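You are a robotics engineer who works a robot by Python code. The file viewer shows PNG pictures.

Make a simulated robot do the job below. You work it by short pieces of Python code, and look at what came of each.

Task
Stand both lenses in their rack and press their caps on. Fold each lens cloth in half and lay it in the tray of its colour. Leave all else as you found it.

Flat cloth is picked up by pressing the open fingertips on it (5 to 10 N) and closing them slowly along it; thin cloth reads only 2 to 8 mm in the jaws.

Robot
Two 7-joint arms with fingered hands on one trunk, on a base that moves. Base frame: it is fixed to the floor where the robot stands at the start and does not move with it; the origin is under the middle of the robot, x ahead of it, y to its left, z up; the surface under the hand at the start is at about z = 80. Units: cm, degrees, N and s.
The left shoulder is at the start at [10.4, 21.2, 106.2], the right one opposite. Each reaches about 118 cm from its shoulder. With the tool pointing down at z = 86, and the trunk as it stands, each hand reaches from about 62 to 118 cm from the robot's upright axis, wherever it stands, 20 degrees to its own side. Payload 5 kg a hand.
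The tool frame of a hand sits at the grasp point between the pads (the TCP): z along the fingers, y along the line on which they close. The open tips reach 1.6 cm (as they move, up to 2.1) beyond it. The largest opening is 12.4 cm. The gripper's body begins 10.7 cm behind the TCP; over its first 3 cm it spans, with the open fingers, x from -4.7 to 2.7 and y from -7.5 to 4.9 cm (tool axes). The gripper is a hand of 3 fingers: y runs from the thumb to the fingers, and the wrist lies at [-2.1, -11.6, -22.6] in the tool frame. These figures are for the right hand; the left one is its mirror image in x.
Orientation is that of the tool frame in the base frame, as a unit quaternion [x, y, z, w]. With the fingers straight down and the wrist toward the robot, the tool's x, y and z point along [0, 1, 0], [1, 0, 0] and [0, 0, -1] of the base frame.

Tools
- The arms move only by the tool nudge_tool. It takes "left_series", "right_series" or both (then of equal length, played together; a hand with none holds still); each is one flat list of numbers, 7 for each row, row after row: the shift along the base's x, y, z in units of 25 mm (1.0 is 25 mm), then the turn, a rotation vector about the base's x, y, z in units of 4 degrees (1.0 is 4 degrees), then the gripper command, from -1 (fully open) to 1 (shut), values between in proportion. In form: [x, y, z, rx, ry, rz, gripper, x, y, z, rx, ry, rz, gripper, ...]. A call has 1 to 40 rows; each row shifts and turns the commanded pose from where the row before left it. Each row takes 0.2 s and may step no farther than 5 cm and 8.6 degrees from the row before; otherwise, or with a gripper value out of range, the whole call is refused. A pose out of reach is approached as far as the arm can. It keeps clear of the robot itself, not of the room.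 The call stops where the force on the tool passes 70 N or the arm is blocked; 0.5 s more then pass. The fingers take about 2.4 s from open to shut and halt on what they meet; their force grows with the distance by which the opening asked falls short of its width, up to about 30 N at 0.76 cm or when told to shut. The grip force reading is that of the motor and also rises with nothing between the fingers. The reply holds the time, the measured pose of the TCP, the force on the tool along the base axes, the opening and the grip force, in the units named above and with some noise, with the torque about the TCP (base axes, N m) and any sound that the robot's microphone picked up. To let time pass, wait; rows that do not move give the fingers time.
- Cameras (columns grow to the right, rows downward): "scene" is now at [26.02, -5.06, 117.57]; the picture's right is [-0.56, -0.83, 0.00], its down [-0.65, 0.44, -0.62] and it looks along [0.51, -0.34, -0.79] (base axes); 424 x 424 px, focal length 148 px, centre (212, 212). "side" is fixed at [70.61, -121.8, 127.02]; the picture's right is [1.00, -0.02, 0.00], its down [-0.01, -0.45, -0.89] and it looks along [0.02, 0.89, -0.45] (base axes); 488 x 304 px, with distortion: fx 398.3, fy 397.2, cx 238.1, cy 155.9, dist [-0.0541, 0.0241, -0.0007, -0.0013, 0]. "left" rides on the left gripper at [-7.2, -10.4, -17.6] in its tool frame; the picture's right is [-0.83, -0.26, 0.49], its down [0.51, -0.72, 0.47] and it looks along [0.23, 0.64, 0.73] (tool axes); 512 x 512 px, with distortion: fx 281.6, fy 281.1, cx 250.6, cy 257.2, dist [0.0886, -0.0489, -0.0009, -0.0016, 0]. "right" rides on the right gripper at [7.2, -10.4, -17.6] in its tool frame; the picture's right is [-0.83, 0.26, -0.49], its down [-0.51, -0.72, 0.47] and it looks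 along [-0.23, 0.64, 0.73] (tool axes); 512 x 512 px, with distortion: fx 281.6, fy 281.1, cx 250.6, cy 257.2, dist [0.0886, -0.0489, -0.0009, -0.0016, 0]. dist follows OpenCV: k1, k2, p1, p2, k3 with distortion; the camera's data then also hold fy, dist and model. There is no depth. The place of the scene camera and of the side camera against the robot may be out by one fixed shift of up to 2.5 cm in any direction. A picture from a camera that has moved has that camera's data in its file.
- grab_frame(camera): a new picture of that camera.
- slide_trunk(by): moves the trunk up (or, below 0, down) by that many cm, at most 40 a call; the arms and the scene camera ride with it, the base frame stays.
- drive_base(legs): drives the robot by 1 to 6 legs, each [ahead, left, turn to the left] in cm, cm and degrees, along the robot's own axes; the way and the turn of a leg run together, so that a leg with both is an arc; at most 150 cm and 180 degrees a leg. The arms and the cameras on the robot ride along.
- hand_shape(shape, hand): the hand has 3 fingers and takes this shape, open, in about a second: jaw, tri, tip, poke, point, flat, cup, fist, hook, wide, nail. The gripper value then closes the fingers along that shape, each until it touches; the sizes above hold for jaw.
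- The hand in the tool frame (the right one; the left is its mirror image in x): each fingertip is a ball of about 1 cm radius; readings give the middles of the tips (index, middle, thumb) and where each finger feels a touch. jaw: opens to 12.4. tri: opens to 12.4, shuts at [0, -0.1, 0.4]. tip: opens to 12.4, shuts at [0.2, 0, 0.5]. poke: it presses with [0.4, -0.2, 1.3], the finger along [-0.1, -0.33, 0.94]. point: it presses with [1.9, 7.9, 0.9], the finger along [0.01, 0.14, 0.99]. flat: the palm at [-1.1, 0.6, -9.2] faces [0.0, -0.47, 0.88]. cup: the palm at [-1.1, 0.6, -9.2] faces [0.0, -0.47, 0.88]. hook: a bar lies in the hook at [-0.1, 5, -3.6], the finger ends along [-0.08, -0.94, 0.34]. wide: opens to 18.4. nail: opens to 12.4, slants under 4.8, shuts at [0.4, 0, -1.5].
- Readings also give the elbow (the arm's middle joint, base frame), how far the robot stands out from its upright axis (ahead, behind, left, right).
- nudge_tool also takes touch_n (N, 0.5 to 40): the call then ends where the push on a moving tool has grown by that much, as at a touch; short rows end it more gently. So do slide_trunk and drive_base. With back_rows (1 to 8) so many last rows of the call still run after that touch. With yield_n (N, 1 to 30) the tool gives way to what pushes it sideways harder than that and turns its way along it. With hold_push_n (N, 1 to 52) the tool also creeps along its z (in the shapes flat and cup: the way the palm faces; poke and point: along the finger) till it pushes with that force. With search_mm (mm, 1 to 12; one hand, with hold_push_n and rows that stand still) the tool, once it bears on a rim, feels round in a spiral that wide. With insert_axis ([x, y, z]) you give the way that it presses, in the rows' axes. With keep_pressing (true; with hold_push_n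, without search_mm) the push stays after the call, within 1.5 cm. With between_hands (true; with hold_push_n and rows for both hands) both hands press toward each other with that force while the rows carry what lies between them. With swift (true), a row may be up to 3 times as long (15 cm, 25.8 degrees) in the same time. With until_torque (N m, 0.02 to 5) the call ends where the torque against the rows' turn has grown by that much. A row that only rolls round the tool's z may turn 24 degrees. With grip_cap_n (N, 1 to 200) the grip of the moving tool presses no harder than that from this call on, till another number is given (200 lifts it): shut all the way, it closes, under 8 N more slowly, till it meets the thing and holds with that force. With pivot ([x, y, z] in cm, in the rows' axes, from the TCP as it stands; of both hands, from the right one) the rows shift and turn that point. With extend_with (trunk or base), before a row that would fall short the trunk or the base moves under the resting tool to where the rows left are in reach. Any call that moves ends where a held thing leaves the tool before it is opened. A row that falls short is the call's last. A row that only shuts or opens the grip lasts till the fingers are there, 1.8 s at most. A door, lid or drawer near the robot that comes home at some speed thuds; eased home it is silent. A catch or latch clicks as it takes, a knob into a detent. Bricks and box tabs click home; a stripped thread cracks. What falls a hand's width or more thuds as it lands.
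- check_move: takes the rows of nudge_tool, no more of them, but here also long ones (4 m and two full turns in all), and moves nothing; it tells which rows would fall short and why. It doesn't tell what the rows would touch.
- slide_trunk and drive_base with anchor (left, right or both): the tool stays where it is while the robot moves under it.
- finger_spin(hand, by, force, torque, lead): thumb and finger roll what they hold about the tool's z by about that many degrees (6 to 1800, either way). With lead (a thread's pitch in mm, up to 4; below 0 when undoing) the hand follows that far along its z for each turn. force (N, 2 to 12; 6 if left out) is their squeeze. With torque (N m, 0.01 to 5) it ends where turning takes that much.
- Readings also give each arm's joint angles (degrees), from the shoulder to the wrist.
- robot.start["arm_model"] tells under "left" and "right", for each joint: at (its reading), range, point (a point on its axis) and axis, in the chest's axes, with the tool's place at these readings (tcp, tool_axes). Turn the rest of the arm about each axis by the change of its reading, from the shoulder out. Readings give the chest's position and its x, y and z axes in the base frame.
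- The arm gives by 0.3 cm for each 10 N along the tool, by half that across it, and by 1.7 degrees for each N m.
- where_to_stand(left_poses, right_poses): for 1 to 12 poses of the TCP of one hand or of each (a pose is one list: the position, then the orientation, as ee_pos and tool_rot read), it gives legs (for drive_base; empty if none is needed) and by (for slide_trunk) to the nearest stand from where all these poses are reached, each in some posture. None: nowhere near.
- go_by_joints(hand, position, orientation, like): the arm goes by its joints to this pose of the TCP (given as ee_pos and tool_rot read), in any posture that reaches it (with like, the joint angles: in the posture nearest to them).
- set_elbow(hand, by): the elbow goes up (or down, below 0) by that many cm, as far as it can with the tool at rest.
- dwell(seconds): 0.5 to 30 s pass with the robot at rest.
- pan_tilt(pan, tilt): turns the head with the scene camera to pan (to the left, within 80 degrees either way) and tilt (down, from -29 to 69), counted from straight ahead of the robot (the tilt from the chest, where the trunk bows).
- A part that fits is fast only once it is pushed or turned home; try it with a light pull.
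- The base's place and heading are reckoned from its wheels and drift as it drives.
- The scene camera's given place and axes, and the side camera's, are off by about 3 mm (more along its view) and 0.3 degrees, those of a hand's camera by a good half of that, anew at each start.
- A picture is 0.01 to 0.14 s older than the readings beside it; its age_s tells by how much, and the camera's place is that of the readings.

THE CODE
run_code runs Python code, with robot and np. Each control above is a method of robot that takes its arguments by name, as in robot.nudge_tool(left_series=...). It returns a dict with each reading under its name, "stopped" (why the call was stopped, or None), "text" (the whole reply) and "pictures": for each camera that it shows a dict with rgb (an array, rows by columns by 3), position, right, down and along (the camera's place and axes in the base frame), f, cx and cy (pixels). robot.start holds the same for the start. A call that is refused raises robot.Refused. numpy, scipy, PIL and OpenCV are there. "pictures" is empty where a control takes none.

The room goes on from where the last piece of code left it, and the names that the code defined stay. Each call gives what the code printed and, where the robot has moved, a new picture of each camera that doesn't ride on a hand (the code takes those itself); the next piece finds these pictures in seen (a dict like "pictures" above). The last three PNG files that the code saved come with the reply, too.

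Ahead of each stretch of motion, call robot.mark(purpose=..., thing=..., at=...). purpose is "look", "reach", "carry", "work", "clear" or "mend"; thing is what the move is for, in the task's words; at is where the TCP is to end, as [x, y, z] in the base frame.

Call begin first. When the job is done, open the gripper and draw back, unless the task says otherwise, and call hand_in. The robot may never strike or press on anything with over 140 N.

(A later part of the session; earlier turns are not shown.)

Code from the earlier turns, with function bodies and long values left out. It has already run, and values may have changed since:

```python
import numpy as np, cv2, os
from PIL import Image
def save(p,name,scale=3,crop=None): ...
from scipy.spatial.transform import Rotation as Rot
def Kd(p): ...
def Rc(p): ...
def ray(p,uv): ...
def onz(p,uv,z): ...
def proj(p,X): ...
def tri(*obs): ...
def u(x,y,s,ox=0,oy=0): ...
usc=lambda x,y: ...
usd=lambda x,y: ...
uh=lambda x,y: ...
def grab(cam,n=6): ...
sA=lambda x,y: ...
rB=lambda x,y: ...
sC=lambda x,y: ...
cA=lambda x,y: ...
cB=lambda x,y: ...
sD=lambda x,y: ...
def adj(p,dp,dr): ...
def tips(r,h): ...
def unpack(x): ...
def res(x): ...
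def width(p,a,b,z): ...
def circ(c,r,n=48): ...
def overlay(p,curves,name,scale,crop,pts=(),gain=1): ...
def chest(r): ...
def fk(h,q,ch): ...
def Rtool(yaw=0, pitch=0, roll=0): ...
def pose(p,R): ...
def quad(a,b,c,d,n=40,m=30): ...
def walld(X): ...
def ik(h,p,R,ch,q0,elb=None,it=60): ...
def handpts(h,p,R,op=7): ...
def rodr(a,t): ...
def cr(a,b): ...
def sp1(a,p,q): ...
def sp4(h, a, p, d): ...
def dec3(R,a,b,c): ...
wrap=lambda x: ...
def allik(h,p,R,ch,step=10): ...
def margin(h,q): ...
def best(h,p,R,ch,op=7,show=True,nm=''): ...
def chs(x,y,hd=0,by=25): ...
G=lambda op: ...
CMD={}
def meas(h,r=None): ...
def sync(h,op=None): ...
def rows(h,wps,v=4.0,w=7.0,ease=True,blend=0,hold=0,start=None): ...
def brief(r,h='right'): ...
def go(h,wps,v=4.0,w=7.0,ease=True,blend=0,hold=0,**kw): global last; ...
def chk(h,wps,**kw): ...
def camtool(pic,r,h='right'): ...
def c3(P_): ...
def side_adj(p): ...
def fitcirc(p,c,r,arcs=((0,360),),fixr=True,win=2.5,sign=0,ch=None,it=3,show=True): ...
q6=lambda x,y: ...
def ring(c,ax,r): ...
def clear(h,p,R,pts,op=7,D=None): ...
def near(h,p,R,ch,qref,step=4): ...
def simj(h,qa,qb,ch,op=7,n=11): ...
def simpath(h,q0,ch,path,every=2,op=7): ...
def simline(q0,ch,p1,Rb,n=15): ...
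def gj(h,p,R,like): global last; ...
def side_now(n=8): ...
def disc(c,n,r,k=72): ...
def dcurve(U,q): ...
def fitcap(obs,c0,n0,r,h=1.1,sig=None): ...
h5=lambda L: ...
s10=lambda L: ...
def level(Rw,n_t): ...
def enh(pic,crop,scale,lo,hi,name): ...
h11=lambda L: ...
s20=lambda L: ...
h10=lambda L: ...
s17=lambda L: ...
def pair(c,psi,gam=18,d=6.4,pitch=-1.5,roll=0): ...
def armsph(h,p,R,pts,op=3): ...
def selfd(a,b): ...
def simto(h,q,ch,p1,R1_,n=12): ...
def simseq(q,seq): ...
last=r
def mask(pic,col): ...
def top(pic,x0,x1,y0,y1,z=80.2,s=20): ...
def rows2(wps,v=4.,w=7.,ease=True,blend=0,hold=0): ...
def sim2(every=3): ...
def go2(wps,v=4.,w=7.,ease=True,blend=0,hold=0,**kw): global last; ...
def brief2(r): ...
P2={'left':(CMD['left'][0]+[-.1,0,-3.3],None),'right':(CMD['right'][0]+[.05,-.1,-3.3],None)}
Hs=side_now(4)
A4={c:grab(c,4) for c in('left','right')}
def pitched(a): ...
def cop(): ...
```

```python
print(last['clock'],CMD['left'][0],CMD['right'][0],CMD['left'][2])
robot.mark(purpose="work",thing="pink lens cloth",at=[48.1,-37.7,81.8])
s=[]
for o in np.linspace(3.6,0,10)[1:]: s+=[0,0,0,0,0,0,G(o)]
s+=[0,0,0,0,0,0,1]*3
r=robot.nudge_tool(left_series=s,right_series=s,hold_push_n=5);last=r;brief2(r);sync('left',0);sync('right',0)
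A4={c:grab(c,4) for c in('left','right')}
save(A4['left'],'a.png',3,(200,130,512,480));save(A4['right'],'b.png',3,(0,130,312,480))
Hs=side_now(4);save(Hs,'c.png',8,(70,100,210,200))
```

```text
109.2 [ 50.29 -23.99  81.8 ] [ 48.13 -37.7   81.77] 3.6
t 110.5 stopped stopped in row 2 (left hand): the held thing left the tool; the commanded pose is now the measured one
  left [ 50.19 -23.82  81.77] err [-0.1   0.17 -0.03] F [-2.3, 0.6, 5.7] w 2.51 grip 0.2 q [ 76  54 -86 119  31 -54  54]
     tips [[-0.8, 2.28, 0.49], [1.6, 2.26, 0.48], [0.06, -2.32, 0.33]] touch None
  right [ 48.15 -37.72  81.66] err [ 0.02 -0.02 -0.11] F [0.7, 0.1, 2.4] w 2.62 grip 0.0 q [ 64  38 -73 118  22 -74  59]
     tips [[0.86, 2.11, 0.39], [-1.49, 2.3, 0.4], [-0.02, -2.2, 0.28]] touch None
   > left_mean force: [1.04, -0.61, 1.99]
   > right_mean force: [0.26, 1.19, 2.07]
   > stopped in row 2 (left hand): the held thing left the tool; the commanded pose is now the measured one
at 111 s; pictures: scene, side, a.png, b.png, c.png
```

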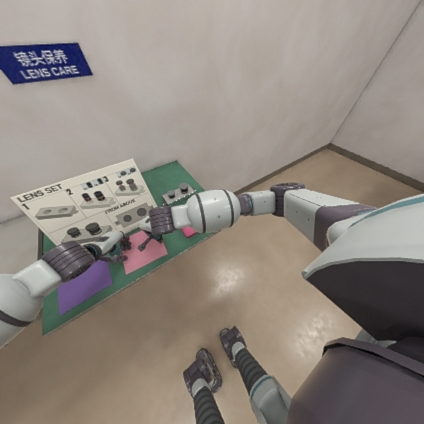

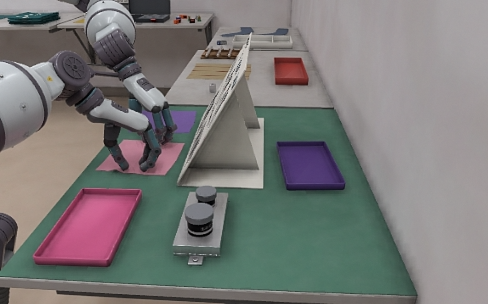

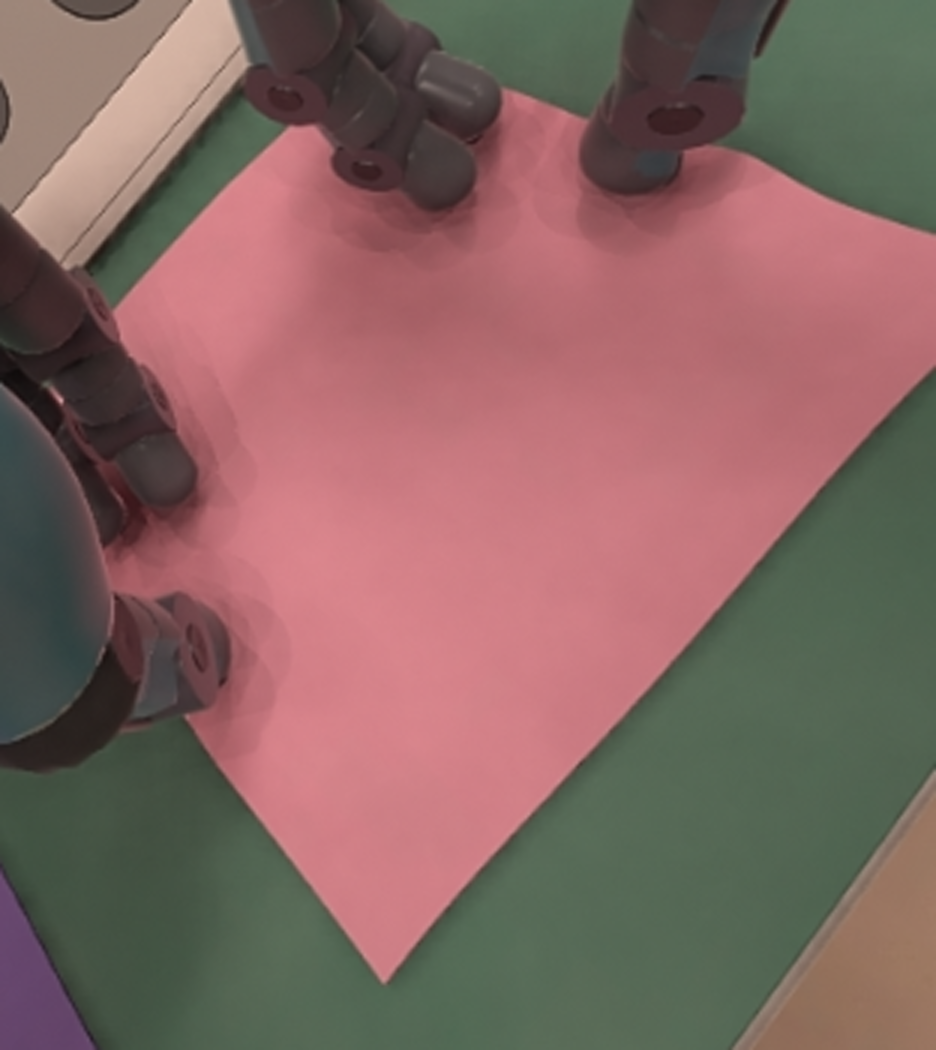

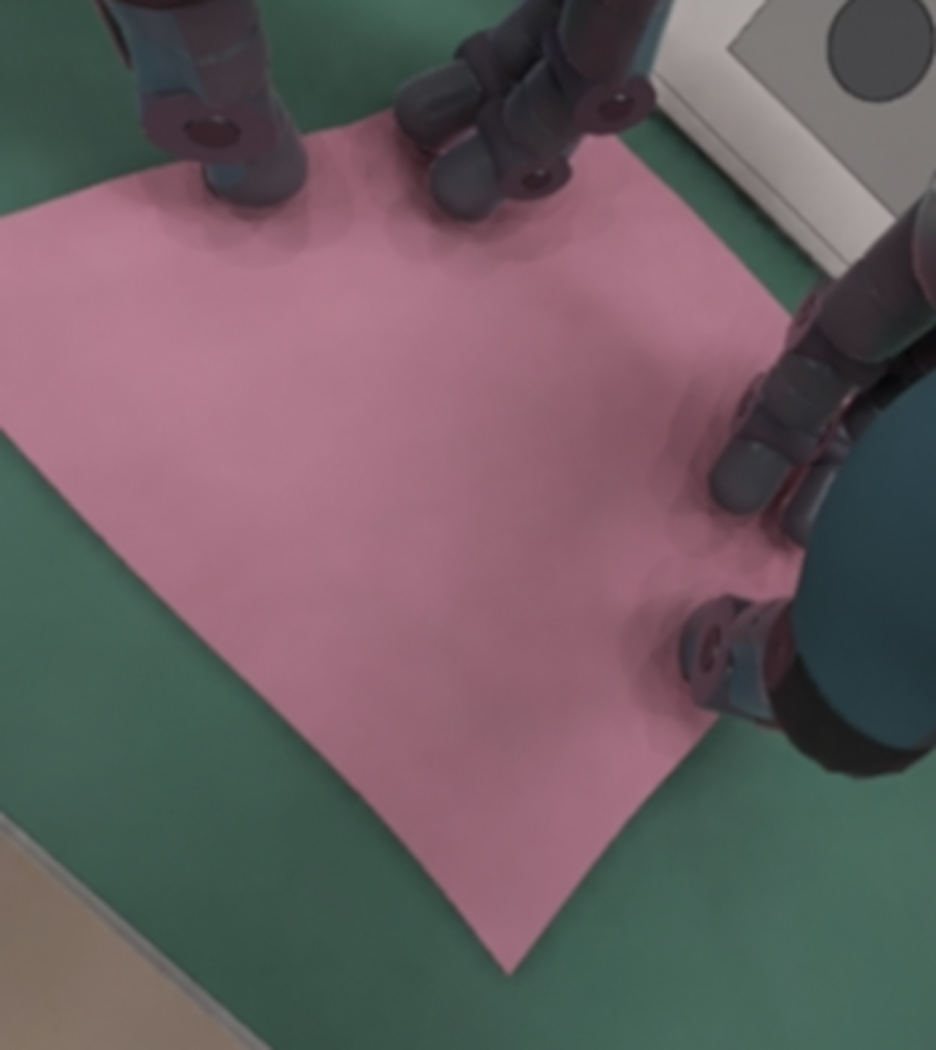

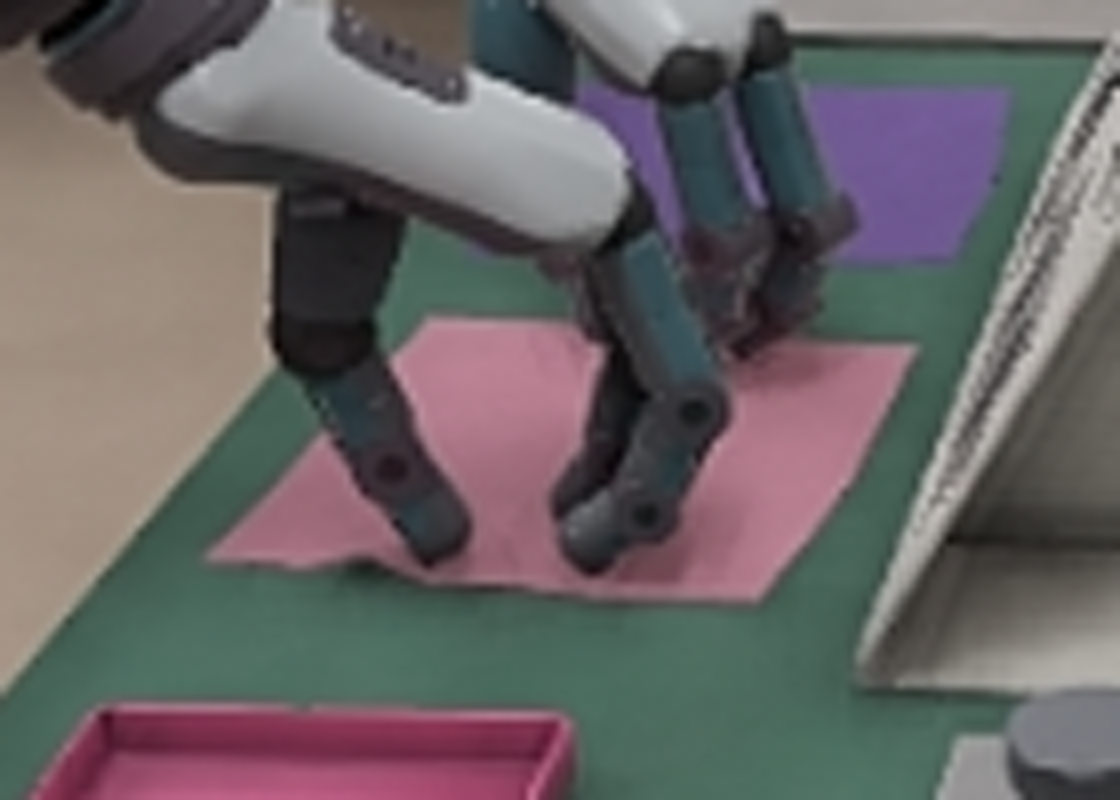

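```python
cop()
CMD['left'][2]=2.55;CMD['right'][2]=2.55
s=[0,0,0,0,0,0,G(2.55)]*5
r=robot.nudge_tool(left_series=s,right_series=s,hold_push_n=10);last=r;brief2(r);sync('left');sync('right');cop()
```

```text
left F tool [-0.62 -2.3  -5.7 ] T tool [-0.05  0.05 -0.  ] cop y 1.53 R z row [ 0. -0. -1.]
right F tool [-0.06  0.7  -2.4 ] T tool [-0.    0.01 -0.01] cop y -0.38 R z row [-0.01 -0.   -1.  ]
t 112.5 stopped None
  left [ 50.18 -23.85  81.81] err [-0.01 -0.03  0.04] F [0.0, 0.3, 8.8] w 2.59 grip 0.1 q [ 76  54 -86 118  31 -54  54]
     tips [[-0.82, 2.27, 0.48], [1.6, 2.26, 0.48], [0.03, -2.4, 0.44]] touch None
  right [ 48.24 -37.62  81.58] err [ 0.09  0.1  -0.08] F [0.0, 0.6, 11.1] w 1.83 grip 0.6 q [ 64  38 -73 118  21 -73  59]
     tips [[0.76, 1.6, 0.39], [-1.53, 1.74, 0.39], [0.01, -1.5, 0.2]] touch [[1.34, 1.5, 1.53], None, [0.52, -1.85, 1.49]]
   > left_mean force: [-0.07, 1.76, 10.39]
   > right_mean force: [0.36, -0.48, 9.37]
left F tool [ 0.29 -0.17 -8.8 ] T tool [-0.1  -0.03 -0.05] cop y 1.17 R z row [ 0. -0. -1.]
right F tool [  0.52   0.15 -11.1 ] T tool [-0.08 -0.02 -0.03] cop y 0.69 R z row [-0.01  0.   -1.  ]
at 112 s; pictures: scene, side
```

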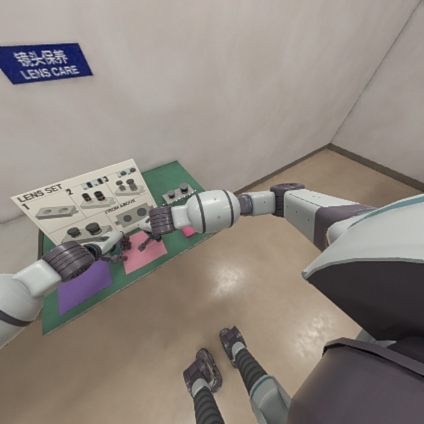

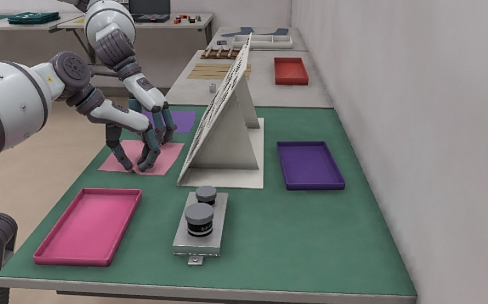

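```python
def look3(crop=(70,100,210,200)):
    A={c:grab(c,3) for c in('left','right')}
    save(A['left'],'a.png',3,(200,130,512,480));save(A['right'],'b.png',3,(0,130,312,480))
    A['side']=side_now(4);save(A['side'],'c.png',8,crop);return A
A4=look3()
```

```text
at 113 s; pictures: a.png, b.png, c.png
```

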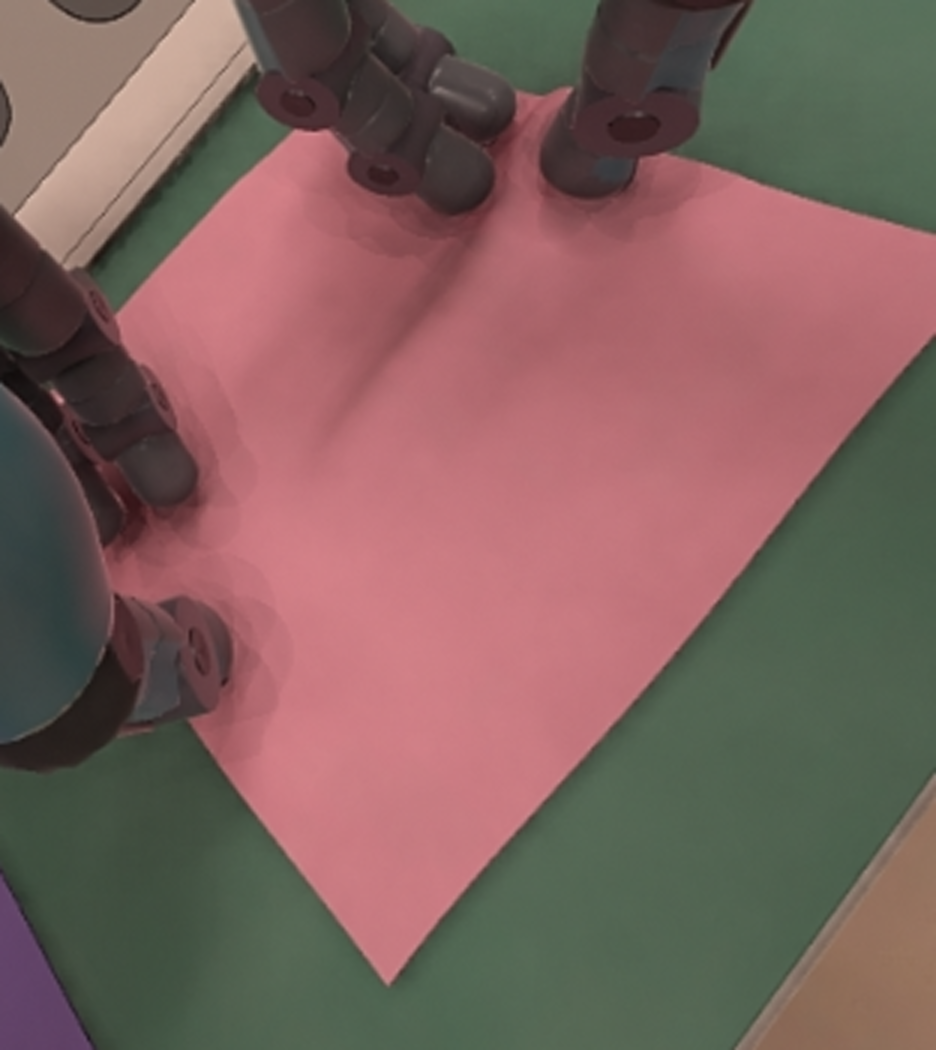

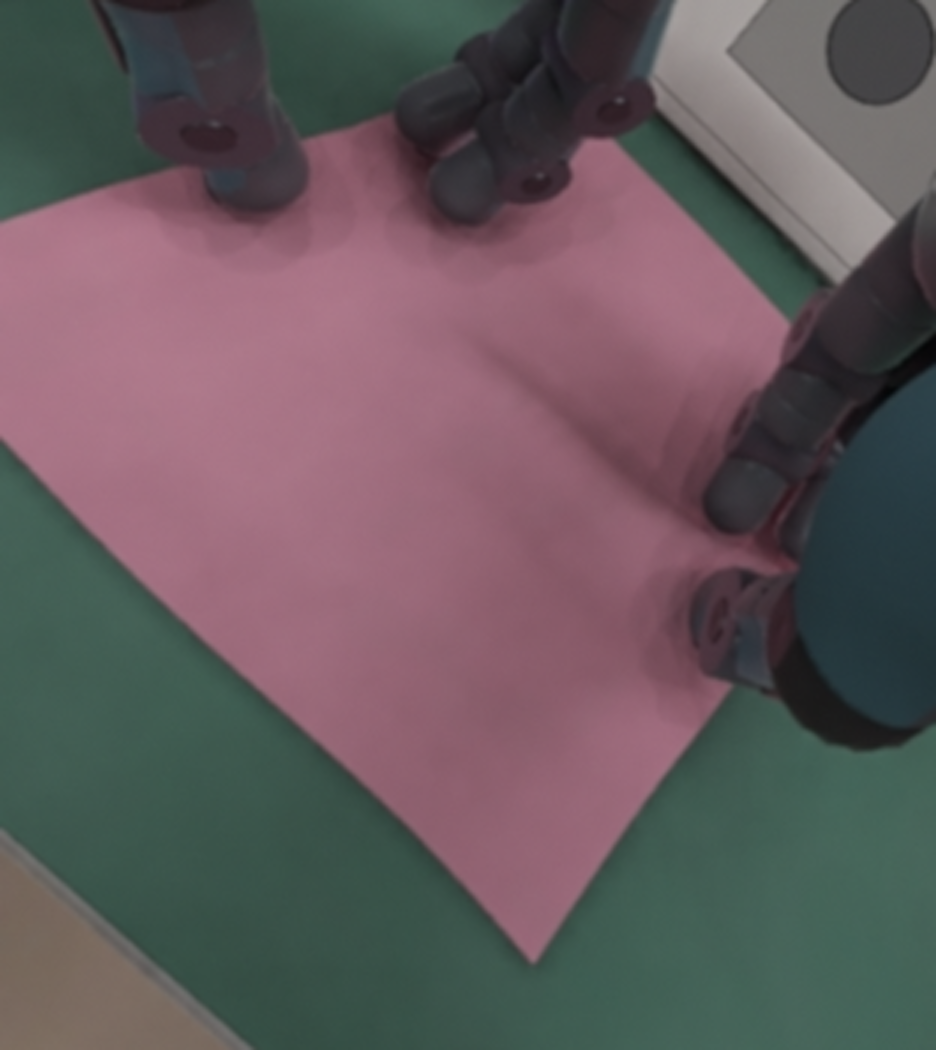

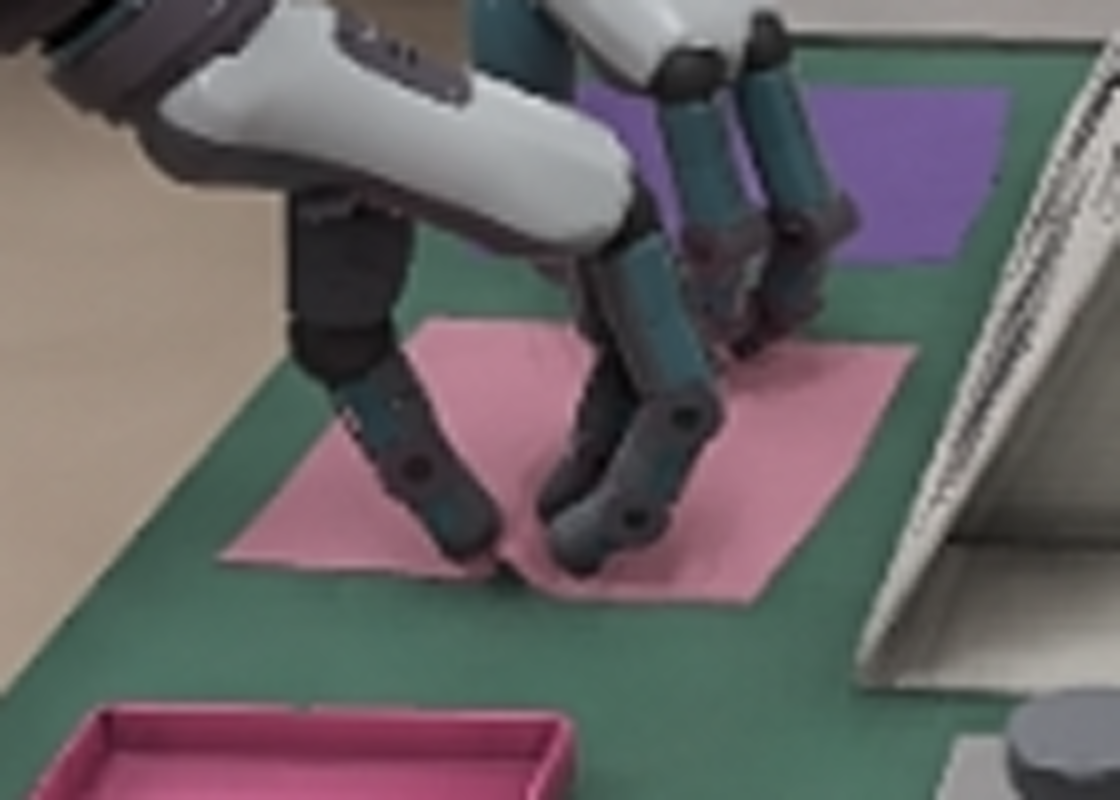

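```python
sl_=[];sr_=[]
for ol,or_ in[(2.1,1.2),(1.7,.9),(1.3,.6),(.9,.3),(.5,0),(0,0),(0,0),(0,0),(0,0)]:
    sl_+=[0,0,0,0,0,0,G(ol)];sr_+=[0,0,0,0,0,0,G(or_)]
r=robot.nudge_tool(left_series=sl_,right_series=sr_,hold_push_n=9);last=r;brief2(r);sync('left',0);sync('right',0);cop()
A4=look3()
```

```text
t 113.8 stopped stopped in row 2 (left hand): the held thing left the tool; the commanded pose is now the measured one
  left [ 50.28 -24.04  81.35] err [ 0.1  -0.19 -0.46] F [-0.6, -0.1, 0.1] w 1.3 grip 22.6 q [ 76  54 -86 118  31 -54  54]
     tips [[-0.77, 1.05, 0.25], [1.56, 1.29, 0.28], [-0.13, -0.54, 0.0]] touch None
  right [ 48.41 -37.75  81.55] err [ 0.17 -0.13 -0.03] F [0.2, -0.1, 1.0] w 0.91 grip 24.3 q [ 63  38 -73 118  21 -73  59]
     tips [[0.89, 1.2, 0.39], [-1.49, 0.96, 0.33], [0.11, -0.4, -0.05]] touch None
   > left_mean force: [2.65, -1.2, 3.9]
   > right_mean force: [3.64, 1.3, 7.97]
   > stopped in row 2 (left hand): the held thing left the tool; the commanded pose is now the measured one
left F tool [-0.39 -0.47 -0.1 ] T tool [ 0.01 -0.01  0.  ] cop y -1.15 R z row [ 0. -0. -1.]
right F tool [-0.14  0.18 -1.  ] T tool [-0.    0.01 -0.01] cop y -0.08 R z row [-0.01  0.   -1.  ]
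at 115 s; pictures: scene, side, a.png, b.png, c.png
```

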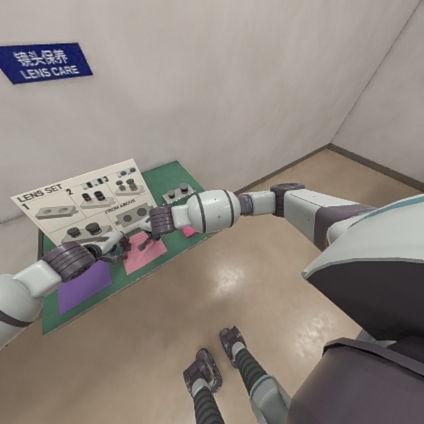

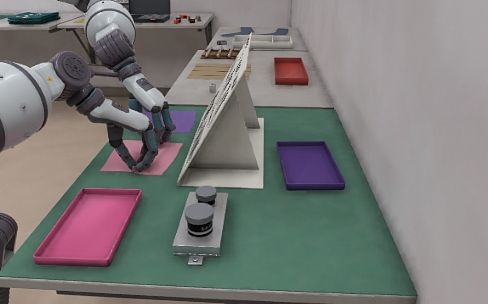

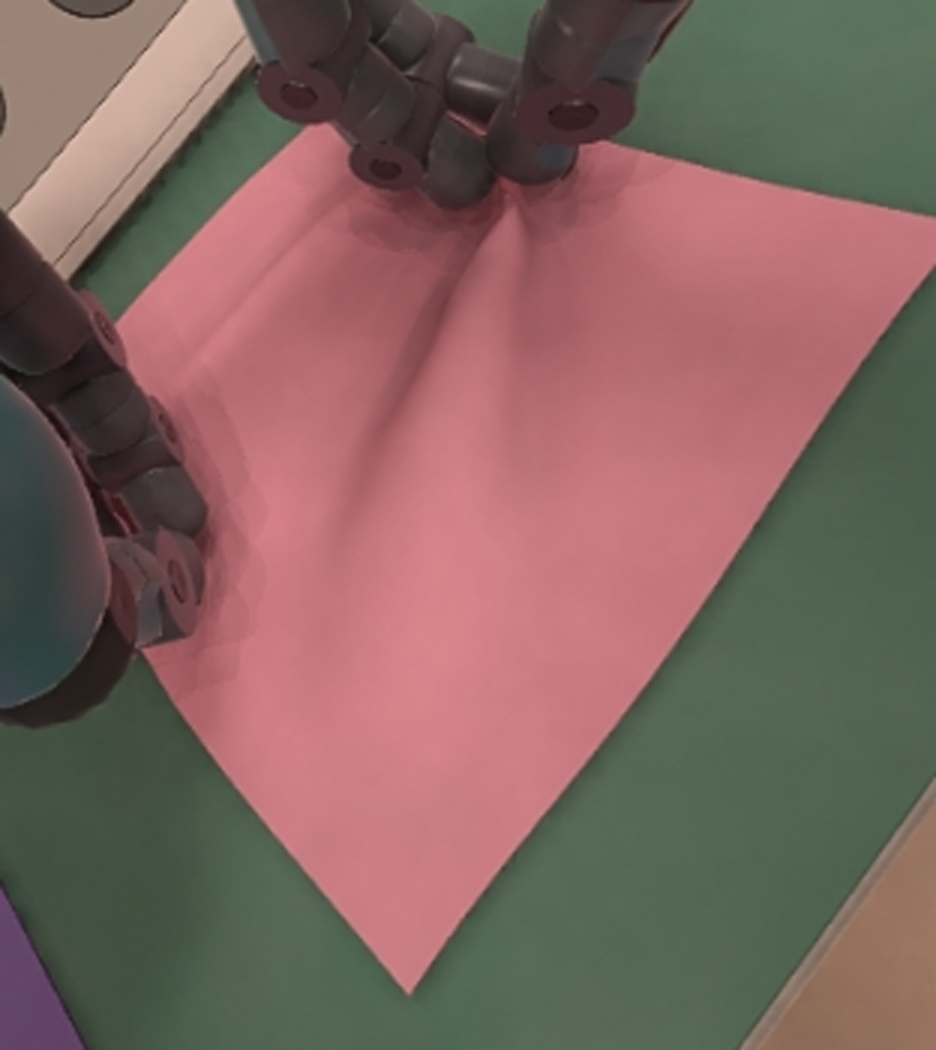

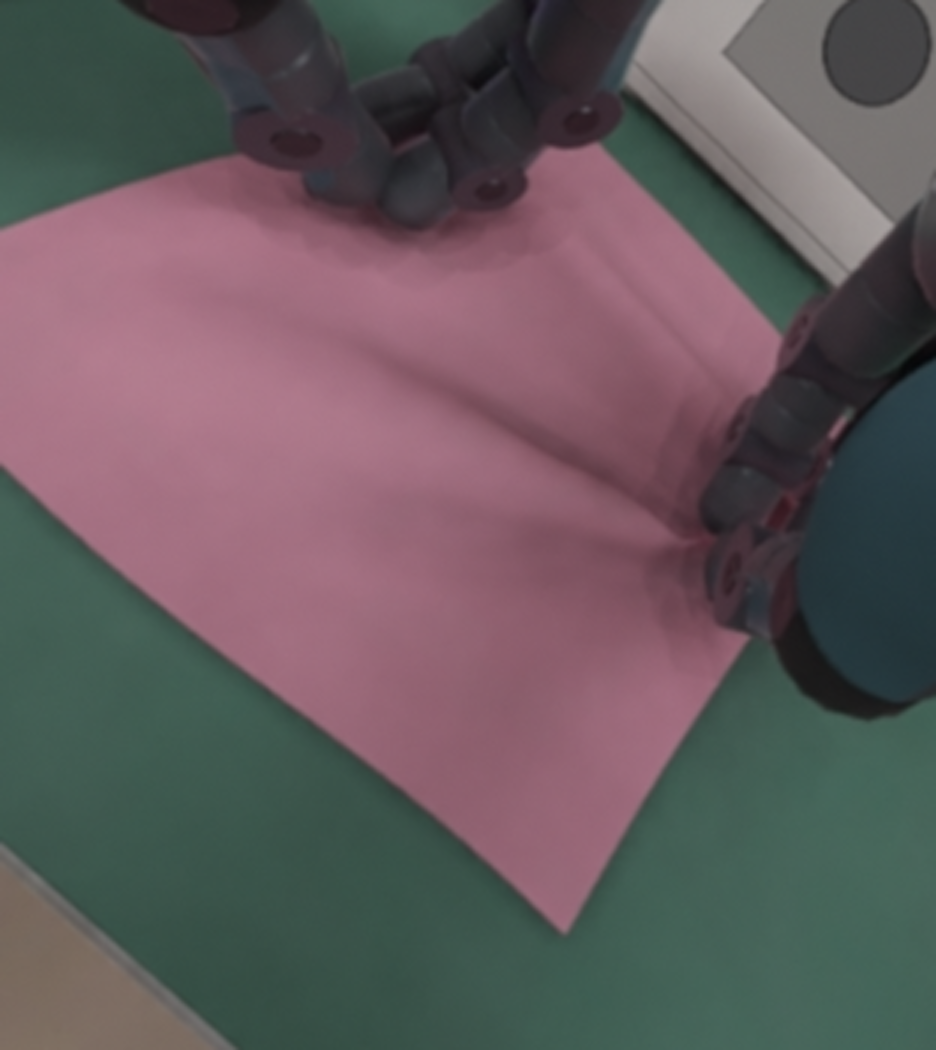

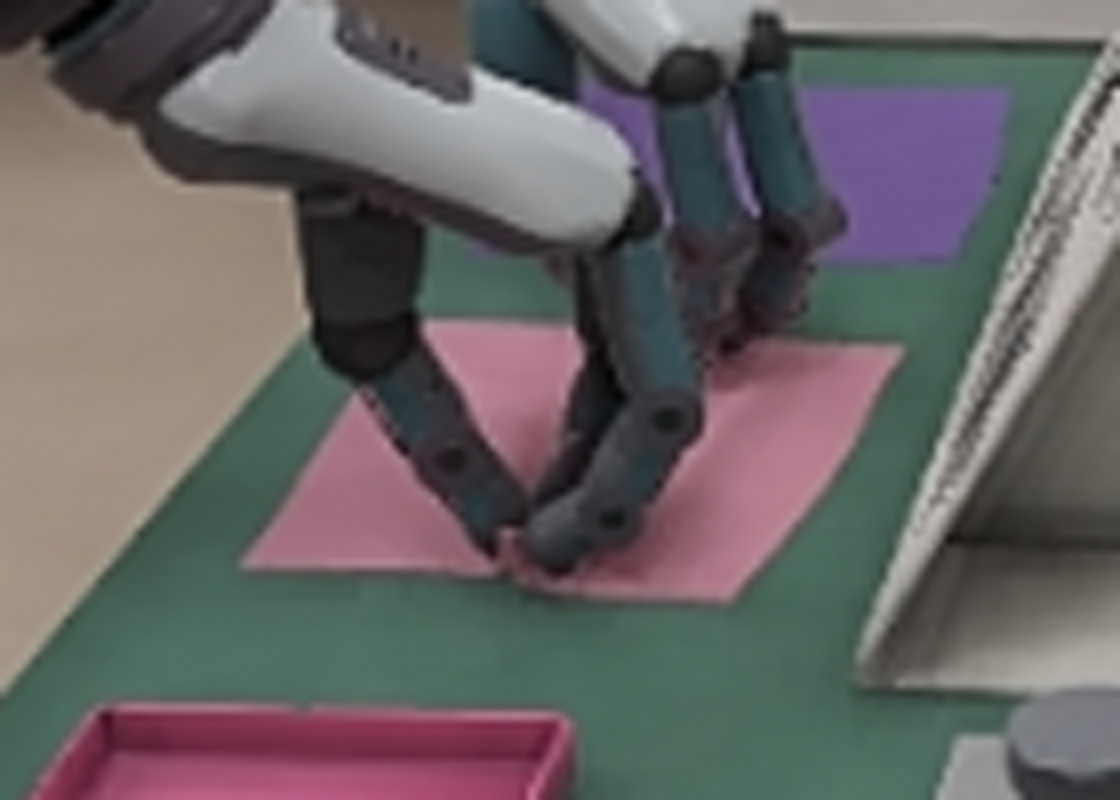

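```python
im=np.hstack([top(A4['left'],34,64,-46,-16),top(A4['right'],34,64,-46,-16)]);Image.fromarray(im).save('c.png')
sq=lambda x,y:u(x,y,8,70,100)
for n,q in dict(fl=(905,346),fr=(735,603),nr=(240,569),nl=(428,319)).items(): print(n,onz(A4['side'],sq(*q),80.2))
print('before');
for n,q in dict(fl=(927,345),fr=(772,602),nr=(201,553),nl=(435,314)).items(): print(n,onz(A4['side'],sq(*q),80.2))
print(onz(A4['left'],u(408,995,3,200,130),80.2),onz(A4['right'],u(566,937,3,0,130),80.2))
```

```text
fl [ 58.16 -23.28  80.2 ]
fr [ 55.09 -40.98  80.2 ]
nr [ 40.03 -38.74  80.2 ]
nl [ 41.34 -20.79  80.2 ]
before
fl [ 58.9  -23.21  80.2 ]
fr [ 56.16 -40.93  80.2 ]
nr [ 38.56 -37.73  80.2 ]
nl [ 41.48 -20.37  80.2 ]
[ 41.06 -20.78  80.2 ] [ 39.85 -38.52  80.2 ]
at 115 s; pictures: c.png
```

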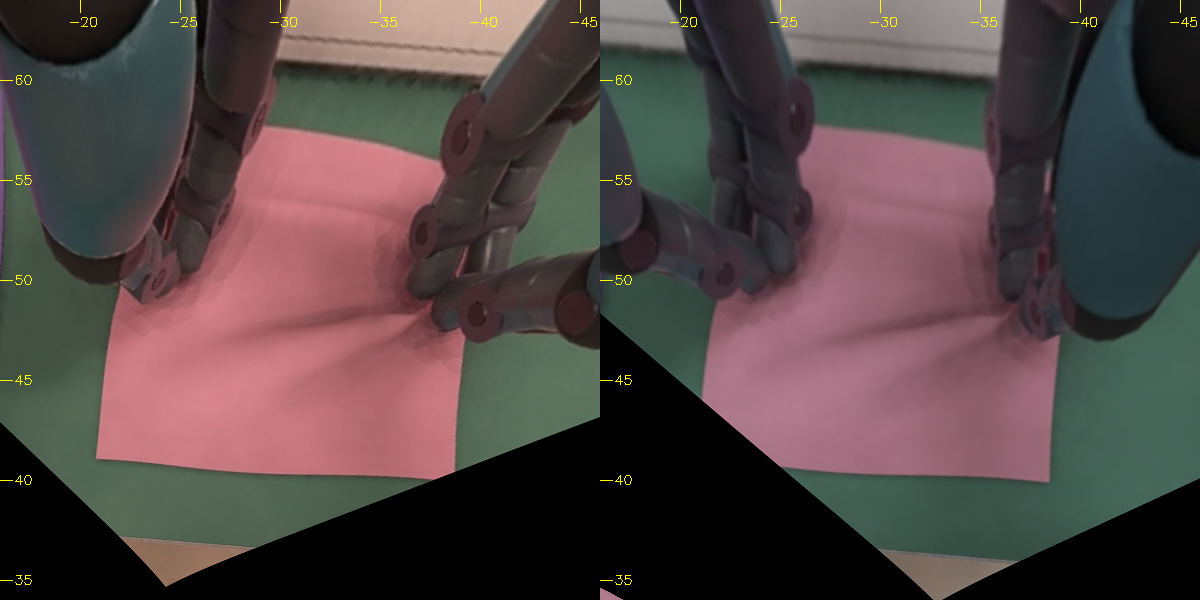

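```python
robot.mark(purpose="mend",thing="pink lens cloth",at=[49.6,-24.3,81.7])
p,R=CMD['left'][:2];Rn=R@Rot.from_euler('x',-.6,degrees=True).as_matrix()
go('left',[(p+[0,0,1.2],None,0),([49.6,-24.35,82.8],Rn,4.6),([49.6,-24.35,82.1],None,4.6)],v=[1.2,1,.7],ease=False,hold=1)
go('left',[(None,None,4.6)],ease=False,hold=5,hold_push_n=10);cop()
A4=look3()
```

```text
t 116.5 stopped None | pos [ 49.57 -24.33  82.23] err [-0.03  0.02  0.13] roterr [-0.04  0.19  0.  ] F [-1.0, 0.4, 0.7] w 4.39 grip 0.0
   q [75.1, 53.8, -85.4, 120.0, 30.2, -55.0, 54.9] elbow [25.07, 24.0, 113.84] tips [[-0.78, 3.27, 0.55], [1.62, 3.27, 0.51], [-0.03, -3.45, 0.39]] chest [-7.89, -30.93, 131.91]
   > left joints allow a turn about the tool's z of: [220.0, -120.0]
t 118.2 stopped None | pos [ 49.64 -24.43  81.74] err [ 0.04 -0.08 -0.36] roterr [0.3  0.52 0.  ] F [0.0, 0.2, 9.2] w 4.43 grip 0.1
   q [74.8, 53.4, -85.3, 119.4, 30.3, -55.0, 54.6] elbow [25.02, 23.67, 113.41] tips [[-0.9, 3.25, 0.5], [1.62, 3.27, 0.51], [0.13, -3.4, 0.43]] chest [-8.04, -30.98, 131.96]
   > left_mean force: [-0.06, 0.71, 7.92]
   > right_mean force: [1.39, -0.02, 3.71]
   > left joints allow a turn about the tool's z of: [220.0, -120.0]
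left F tool [ 0.2  -0.11 -9.2 ] T tool [0.36 0.04 0.06] cop y -3.91 R z row [ 0. -0. -1.]
right F tool [ 0.37  1.64 -4.69] T tool [-0.03  0.    0.  ] cop y 0.11 R z row [-0.    0.01 -1.  ]
at 118 s; pictures: scene, side, a.png, b.png, c.png
```

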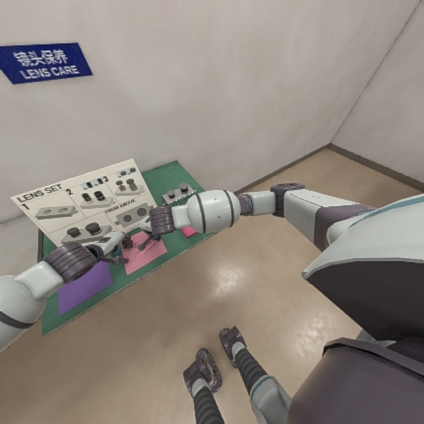

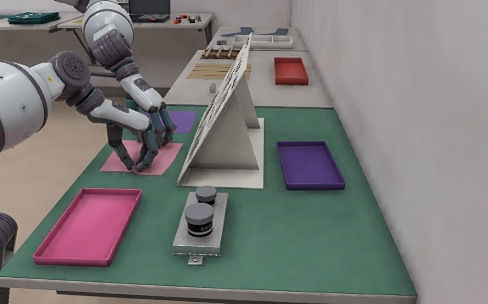

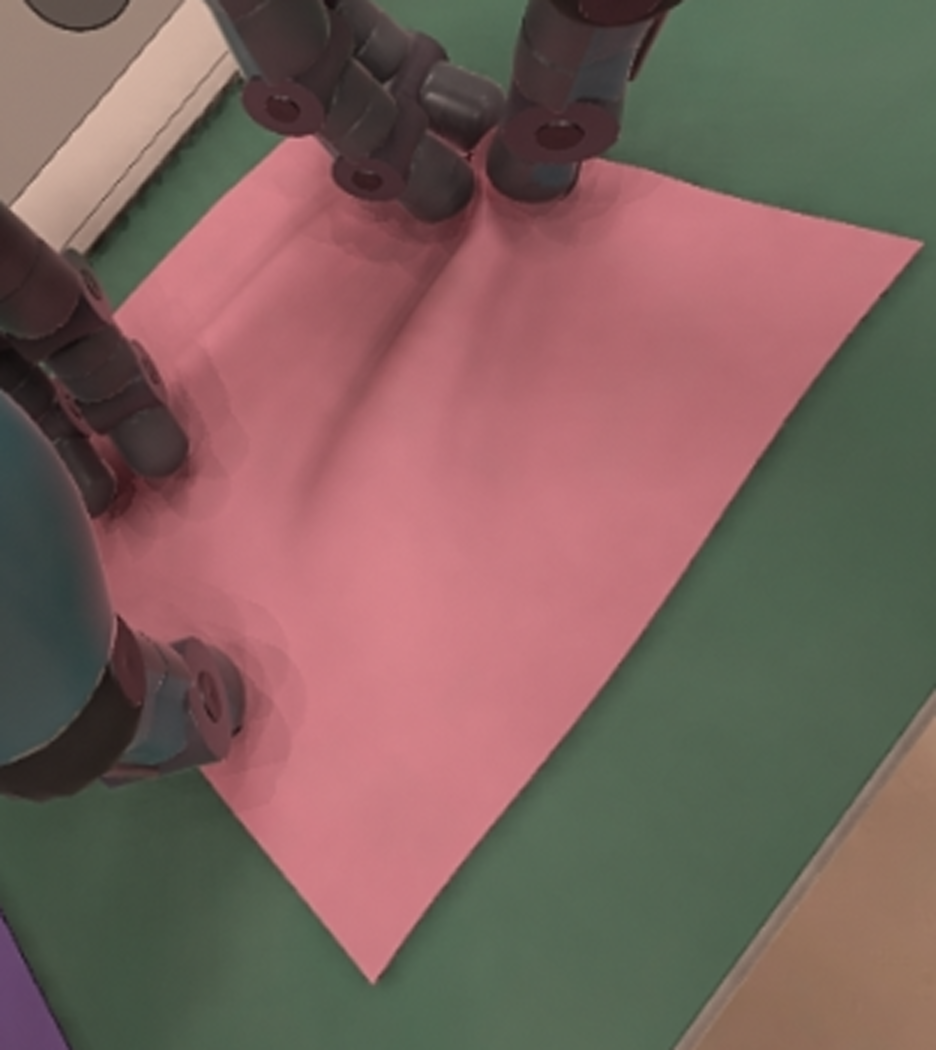

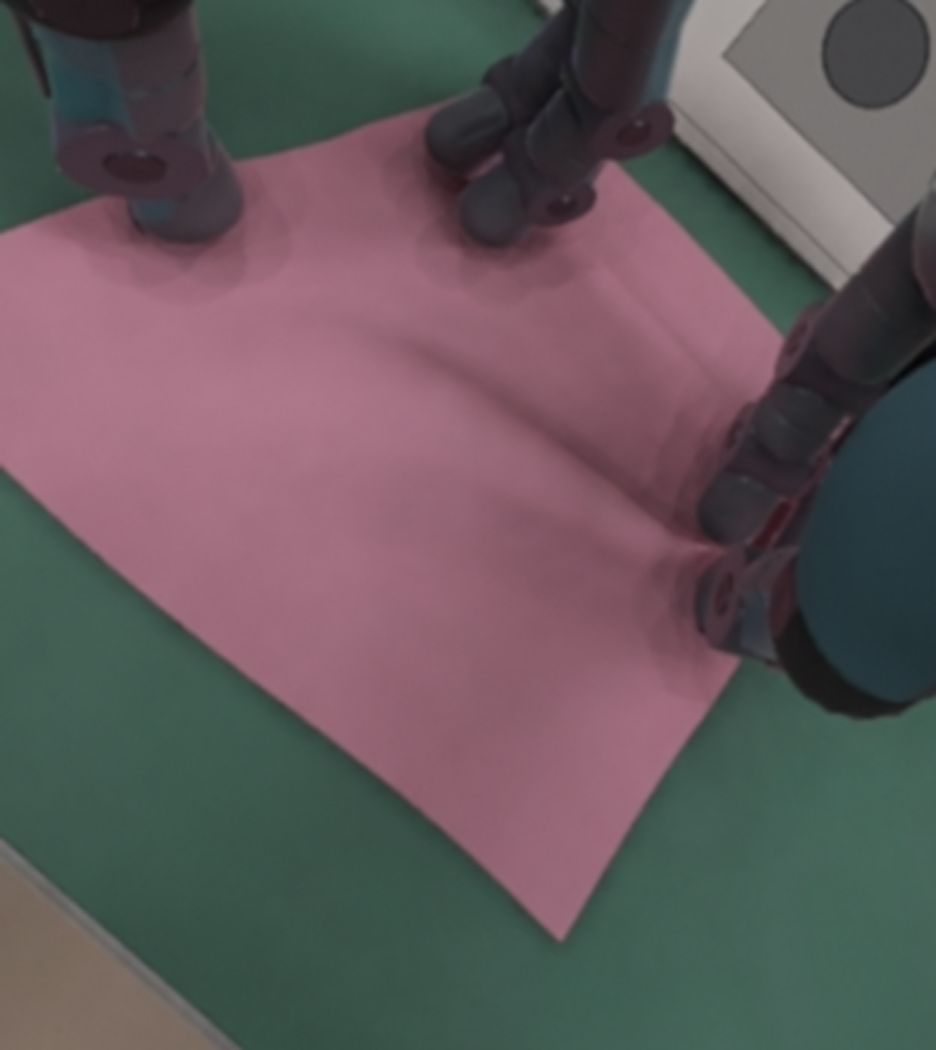

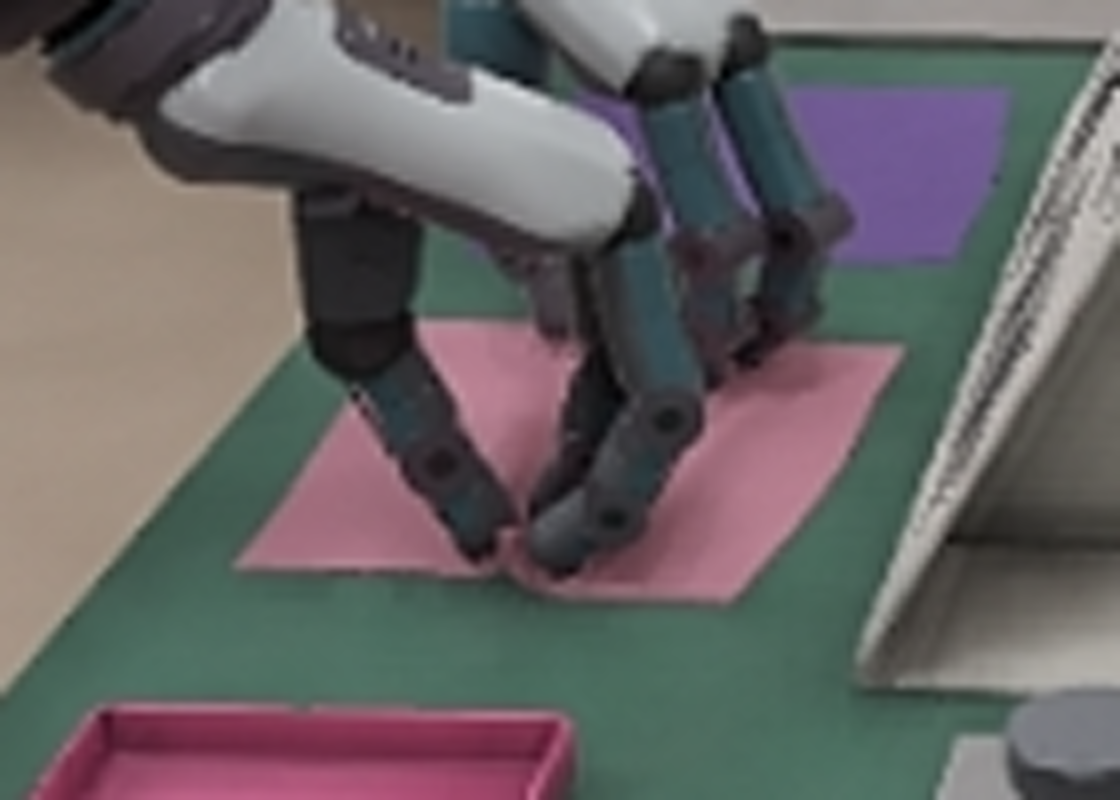

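```python
r=robot.nudge_tool(right_series=[0,0,0,0,0,0,1],grip_cap_n=15);last=r;CMD['right'][2]=0;brief(r,'right')
p,R=CMD['left'][:2];Rn=R@Rot.from_euler('x',.7,degrees=True).as_matrix()
go('left',[(None,Rn,4.6)],ease=False,hold=3,hold_push_n=10);cop()
```

```text
t 118.8 stopped None | pos [ 48.39 -37.57  81.62] err [-0.02  0.18  0.07] roterr [ 0.27 -0.22  0.  ] F [1.3, 1.0, 2.7] w 0.24 grip 15.3
   q [63.4, 38.4, -72.8, 117.7, 21.2, -73.3, 59.3] elbow [17.76, -81.86, 103.5] tips [[0.68, 0.95, 0.38], [-1.6, 0.9, 0.36], [0.06, -0.69, 0.25]] chest [-8.04, -30.96, 131.96]
   > left_mean force: [-0.54, 1.31, 9.31]
   > right_mean force: [1.22, 0.54, 3.73]
   > right joints allow a turn about the tool's z of: [60.0, -230.0]
t 119.8 stopped None | pos [ 49.66 -24.34  81.57] err [ 0.02  0.09 -0.17] roterr [-0.3 -0.7 -0. ] F [-0.2, 1.9, 10.6] w 4.57 grip 0.1
   q [74.9, 53.4, -85.4, 119.2, 30.5, -55.0, 54.3] elbow [25.32, 23.64, 113.64] tips [[-0.93, 3.25, 0.54], [1.62, 3.27, 0.51], [0.03, -3.33, 0.36]] chest [-8.05, -30.95, 131.96]
   > left_mean force: [-0.42, 2.35, 10.4]
   > left_touch: [[-1.38, 3.39, 1.59], -, -]
   > right_mean force: [0.72, 1.25, 2.68]
   > left joints allow a turn about the tool's z of: [220.0, -120.0]
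left F tool [  1.58  -1.13 -10.59] T tool [0.2  0.03 0.02] cop y -1.75 R z row [ 0.  0. -1.]
right F tool [ 0.64  0.35 -3.  ] T tool [-0.07  0.03  0.03] cop y 2.04 R z row [-0.    0.01 -1.  ]
at 120 s; pictures: scene, side
```

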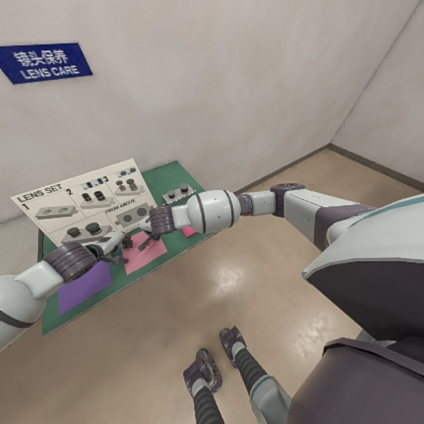

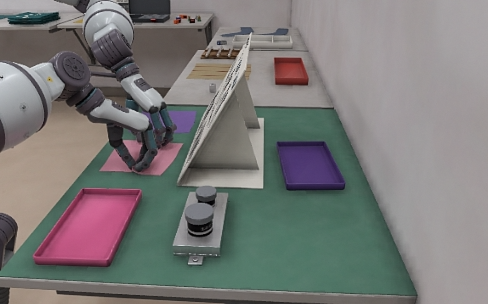

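```python
r=robot.nudge_tool(left_series=[0,0,0,0,0,0,1]*6,hold_push_n=10,grip_cap_n=7.5);last=r;brief(r,'left');sync('left',0)
A4=look3()
```

```text
t 121.6 stopped None | pos [ 49.68 -24.45  81.74] err [ 0.02 -0.11  0.17] roterr [ 0.   0.  -0.1] F [-0.6, 0.5, 12.5] w 2.9 grip 7.4
   q [74.8, 53.3, -85.3, 119.2, 30.4, -55.1, 54.3] elbow [25.19, 23.46, 113.71] tips [[-0.9, 2.51, 0.51], [1.6, 1.48, 0.45], [-0.04, -3.23, 0.51]] chest [-8.04, -31.0, 131.97]
   > left_mean force: [2.24, -1.01, 9.6]
   > left_touch: [-, -, [-0.38, -3.83, 1.58]]
   > right_mean force: [0.45, 1.67, 3.09]
   > left joints allow a turn about the tool's z of: [220.0, -120.0]
at 123 s; pictures: scene, side, a.png, b.png, c.png
```

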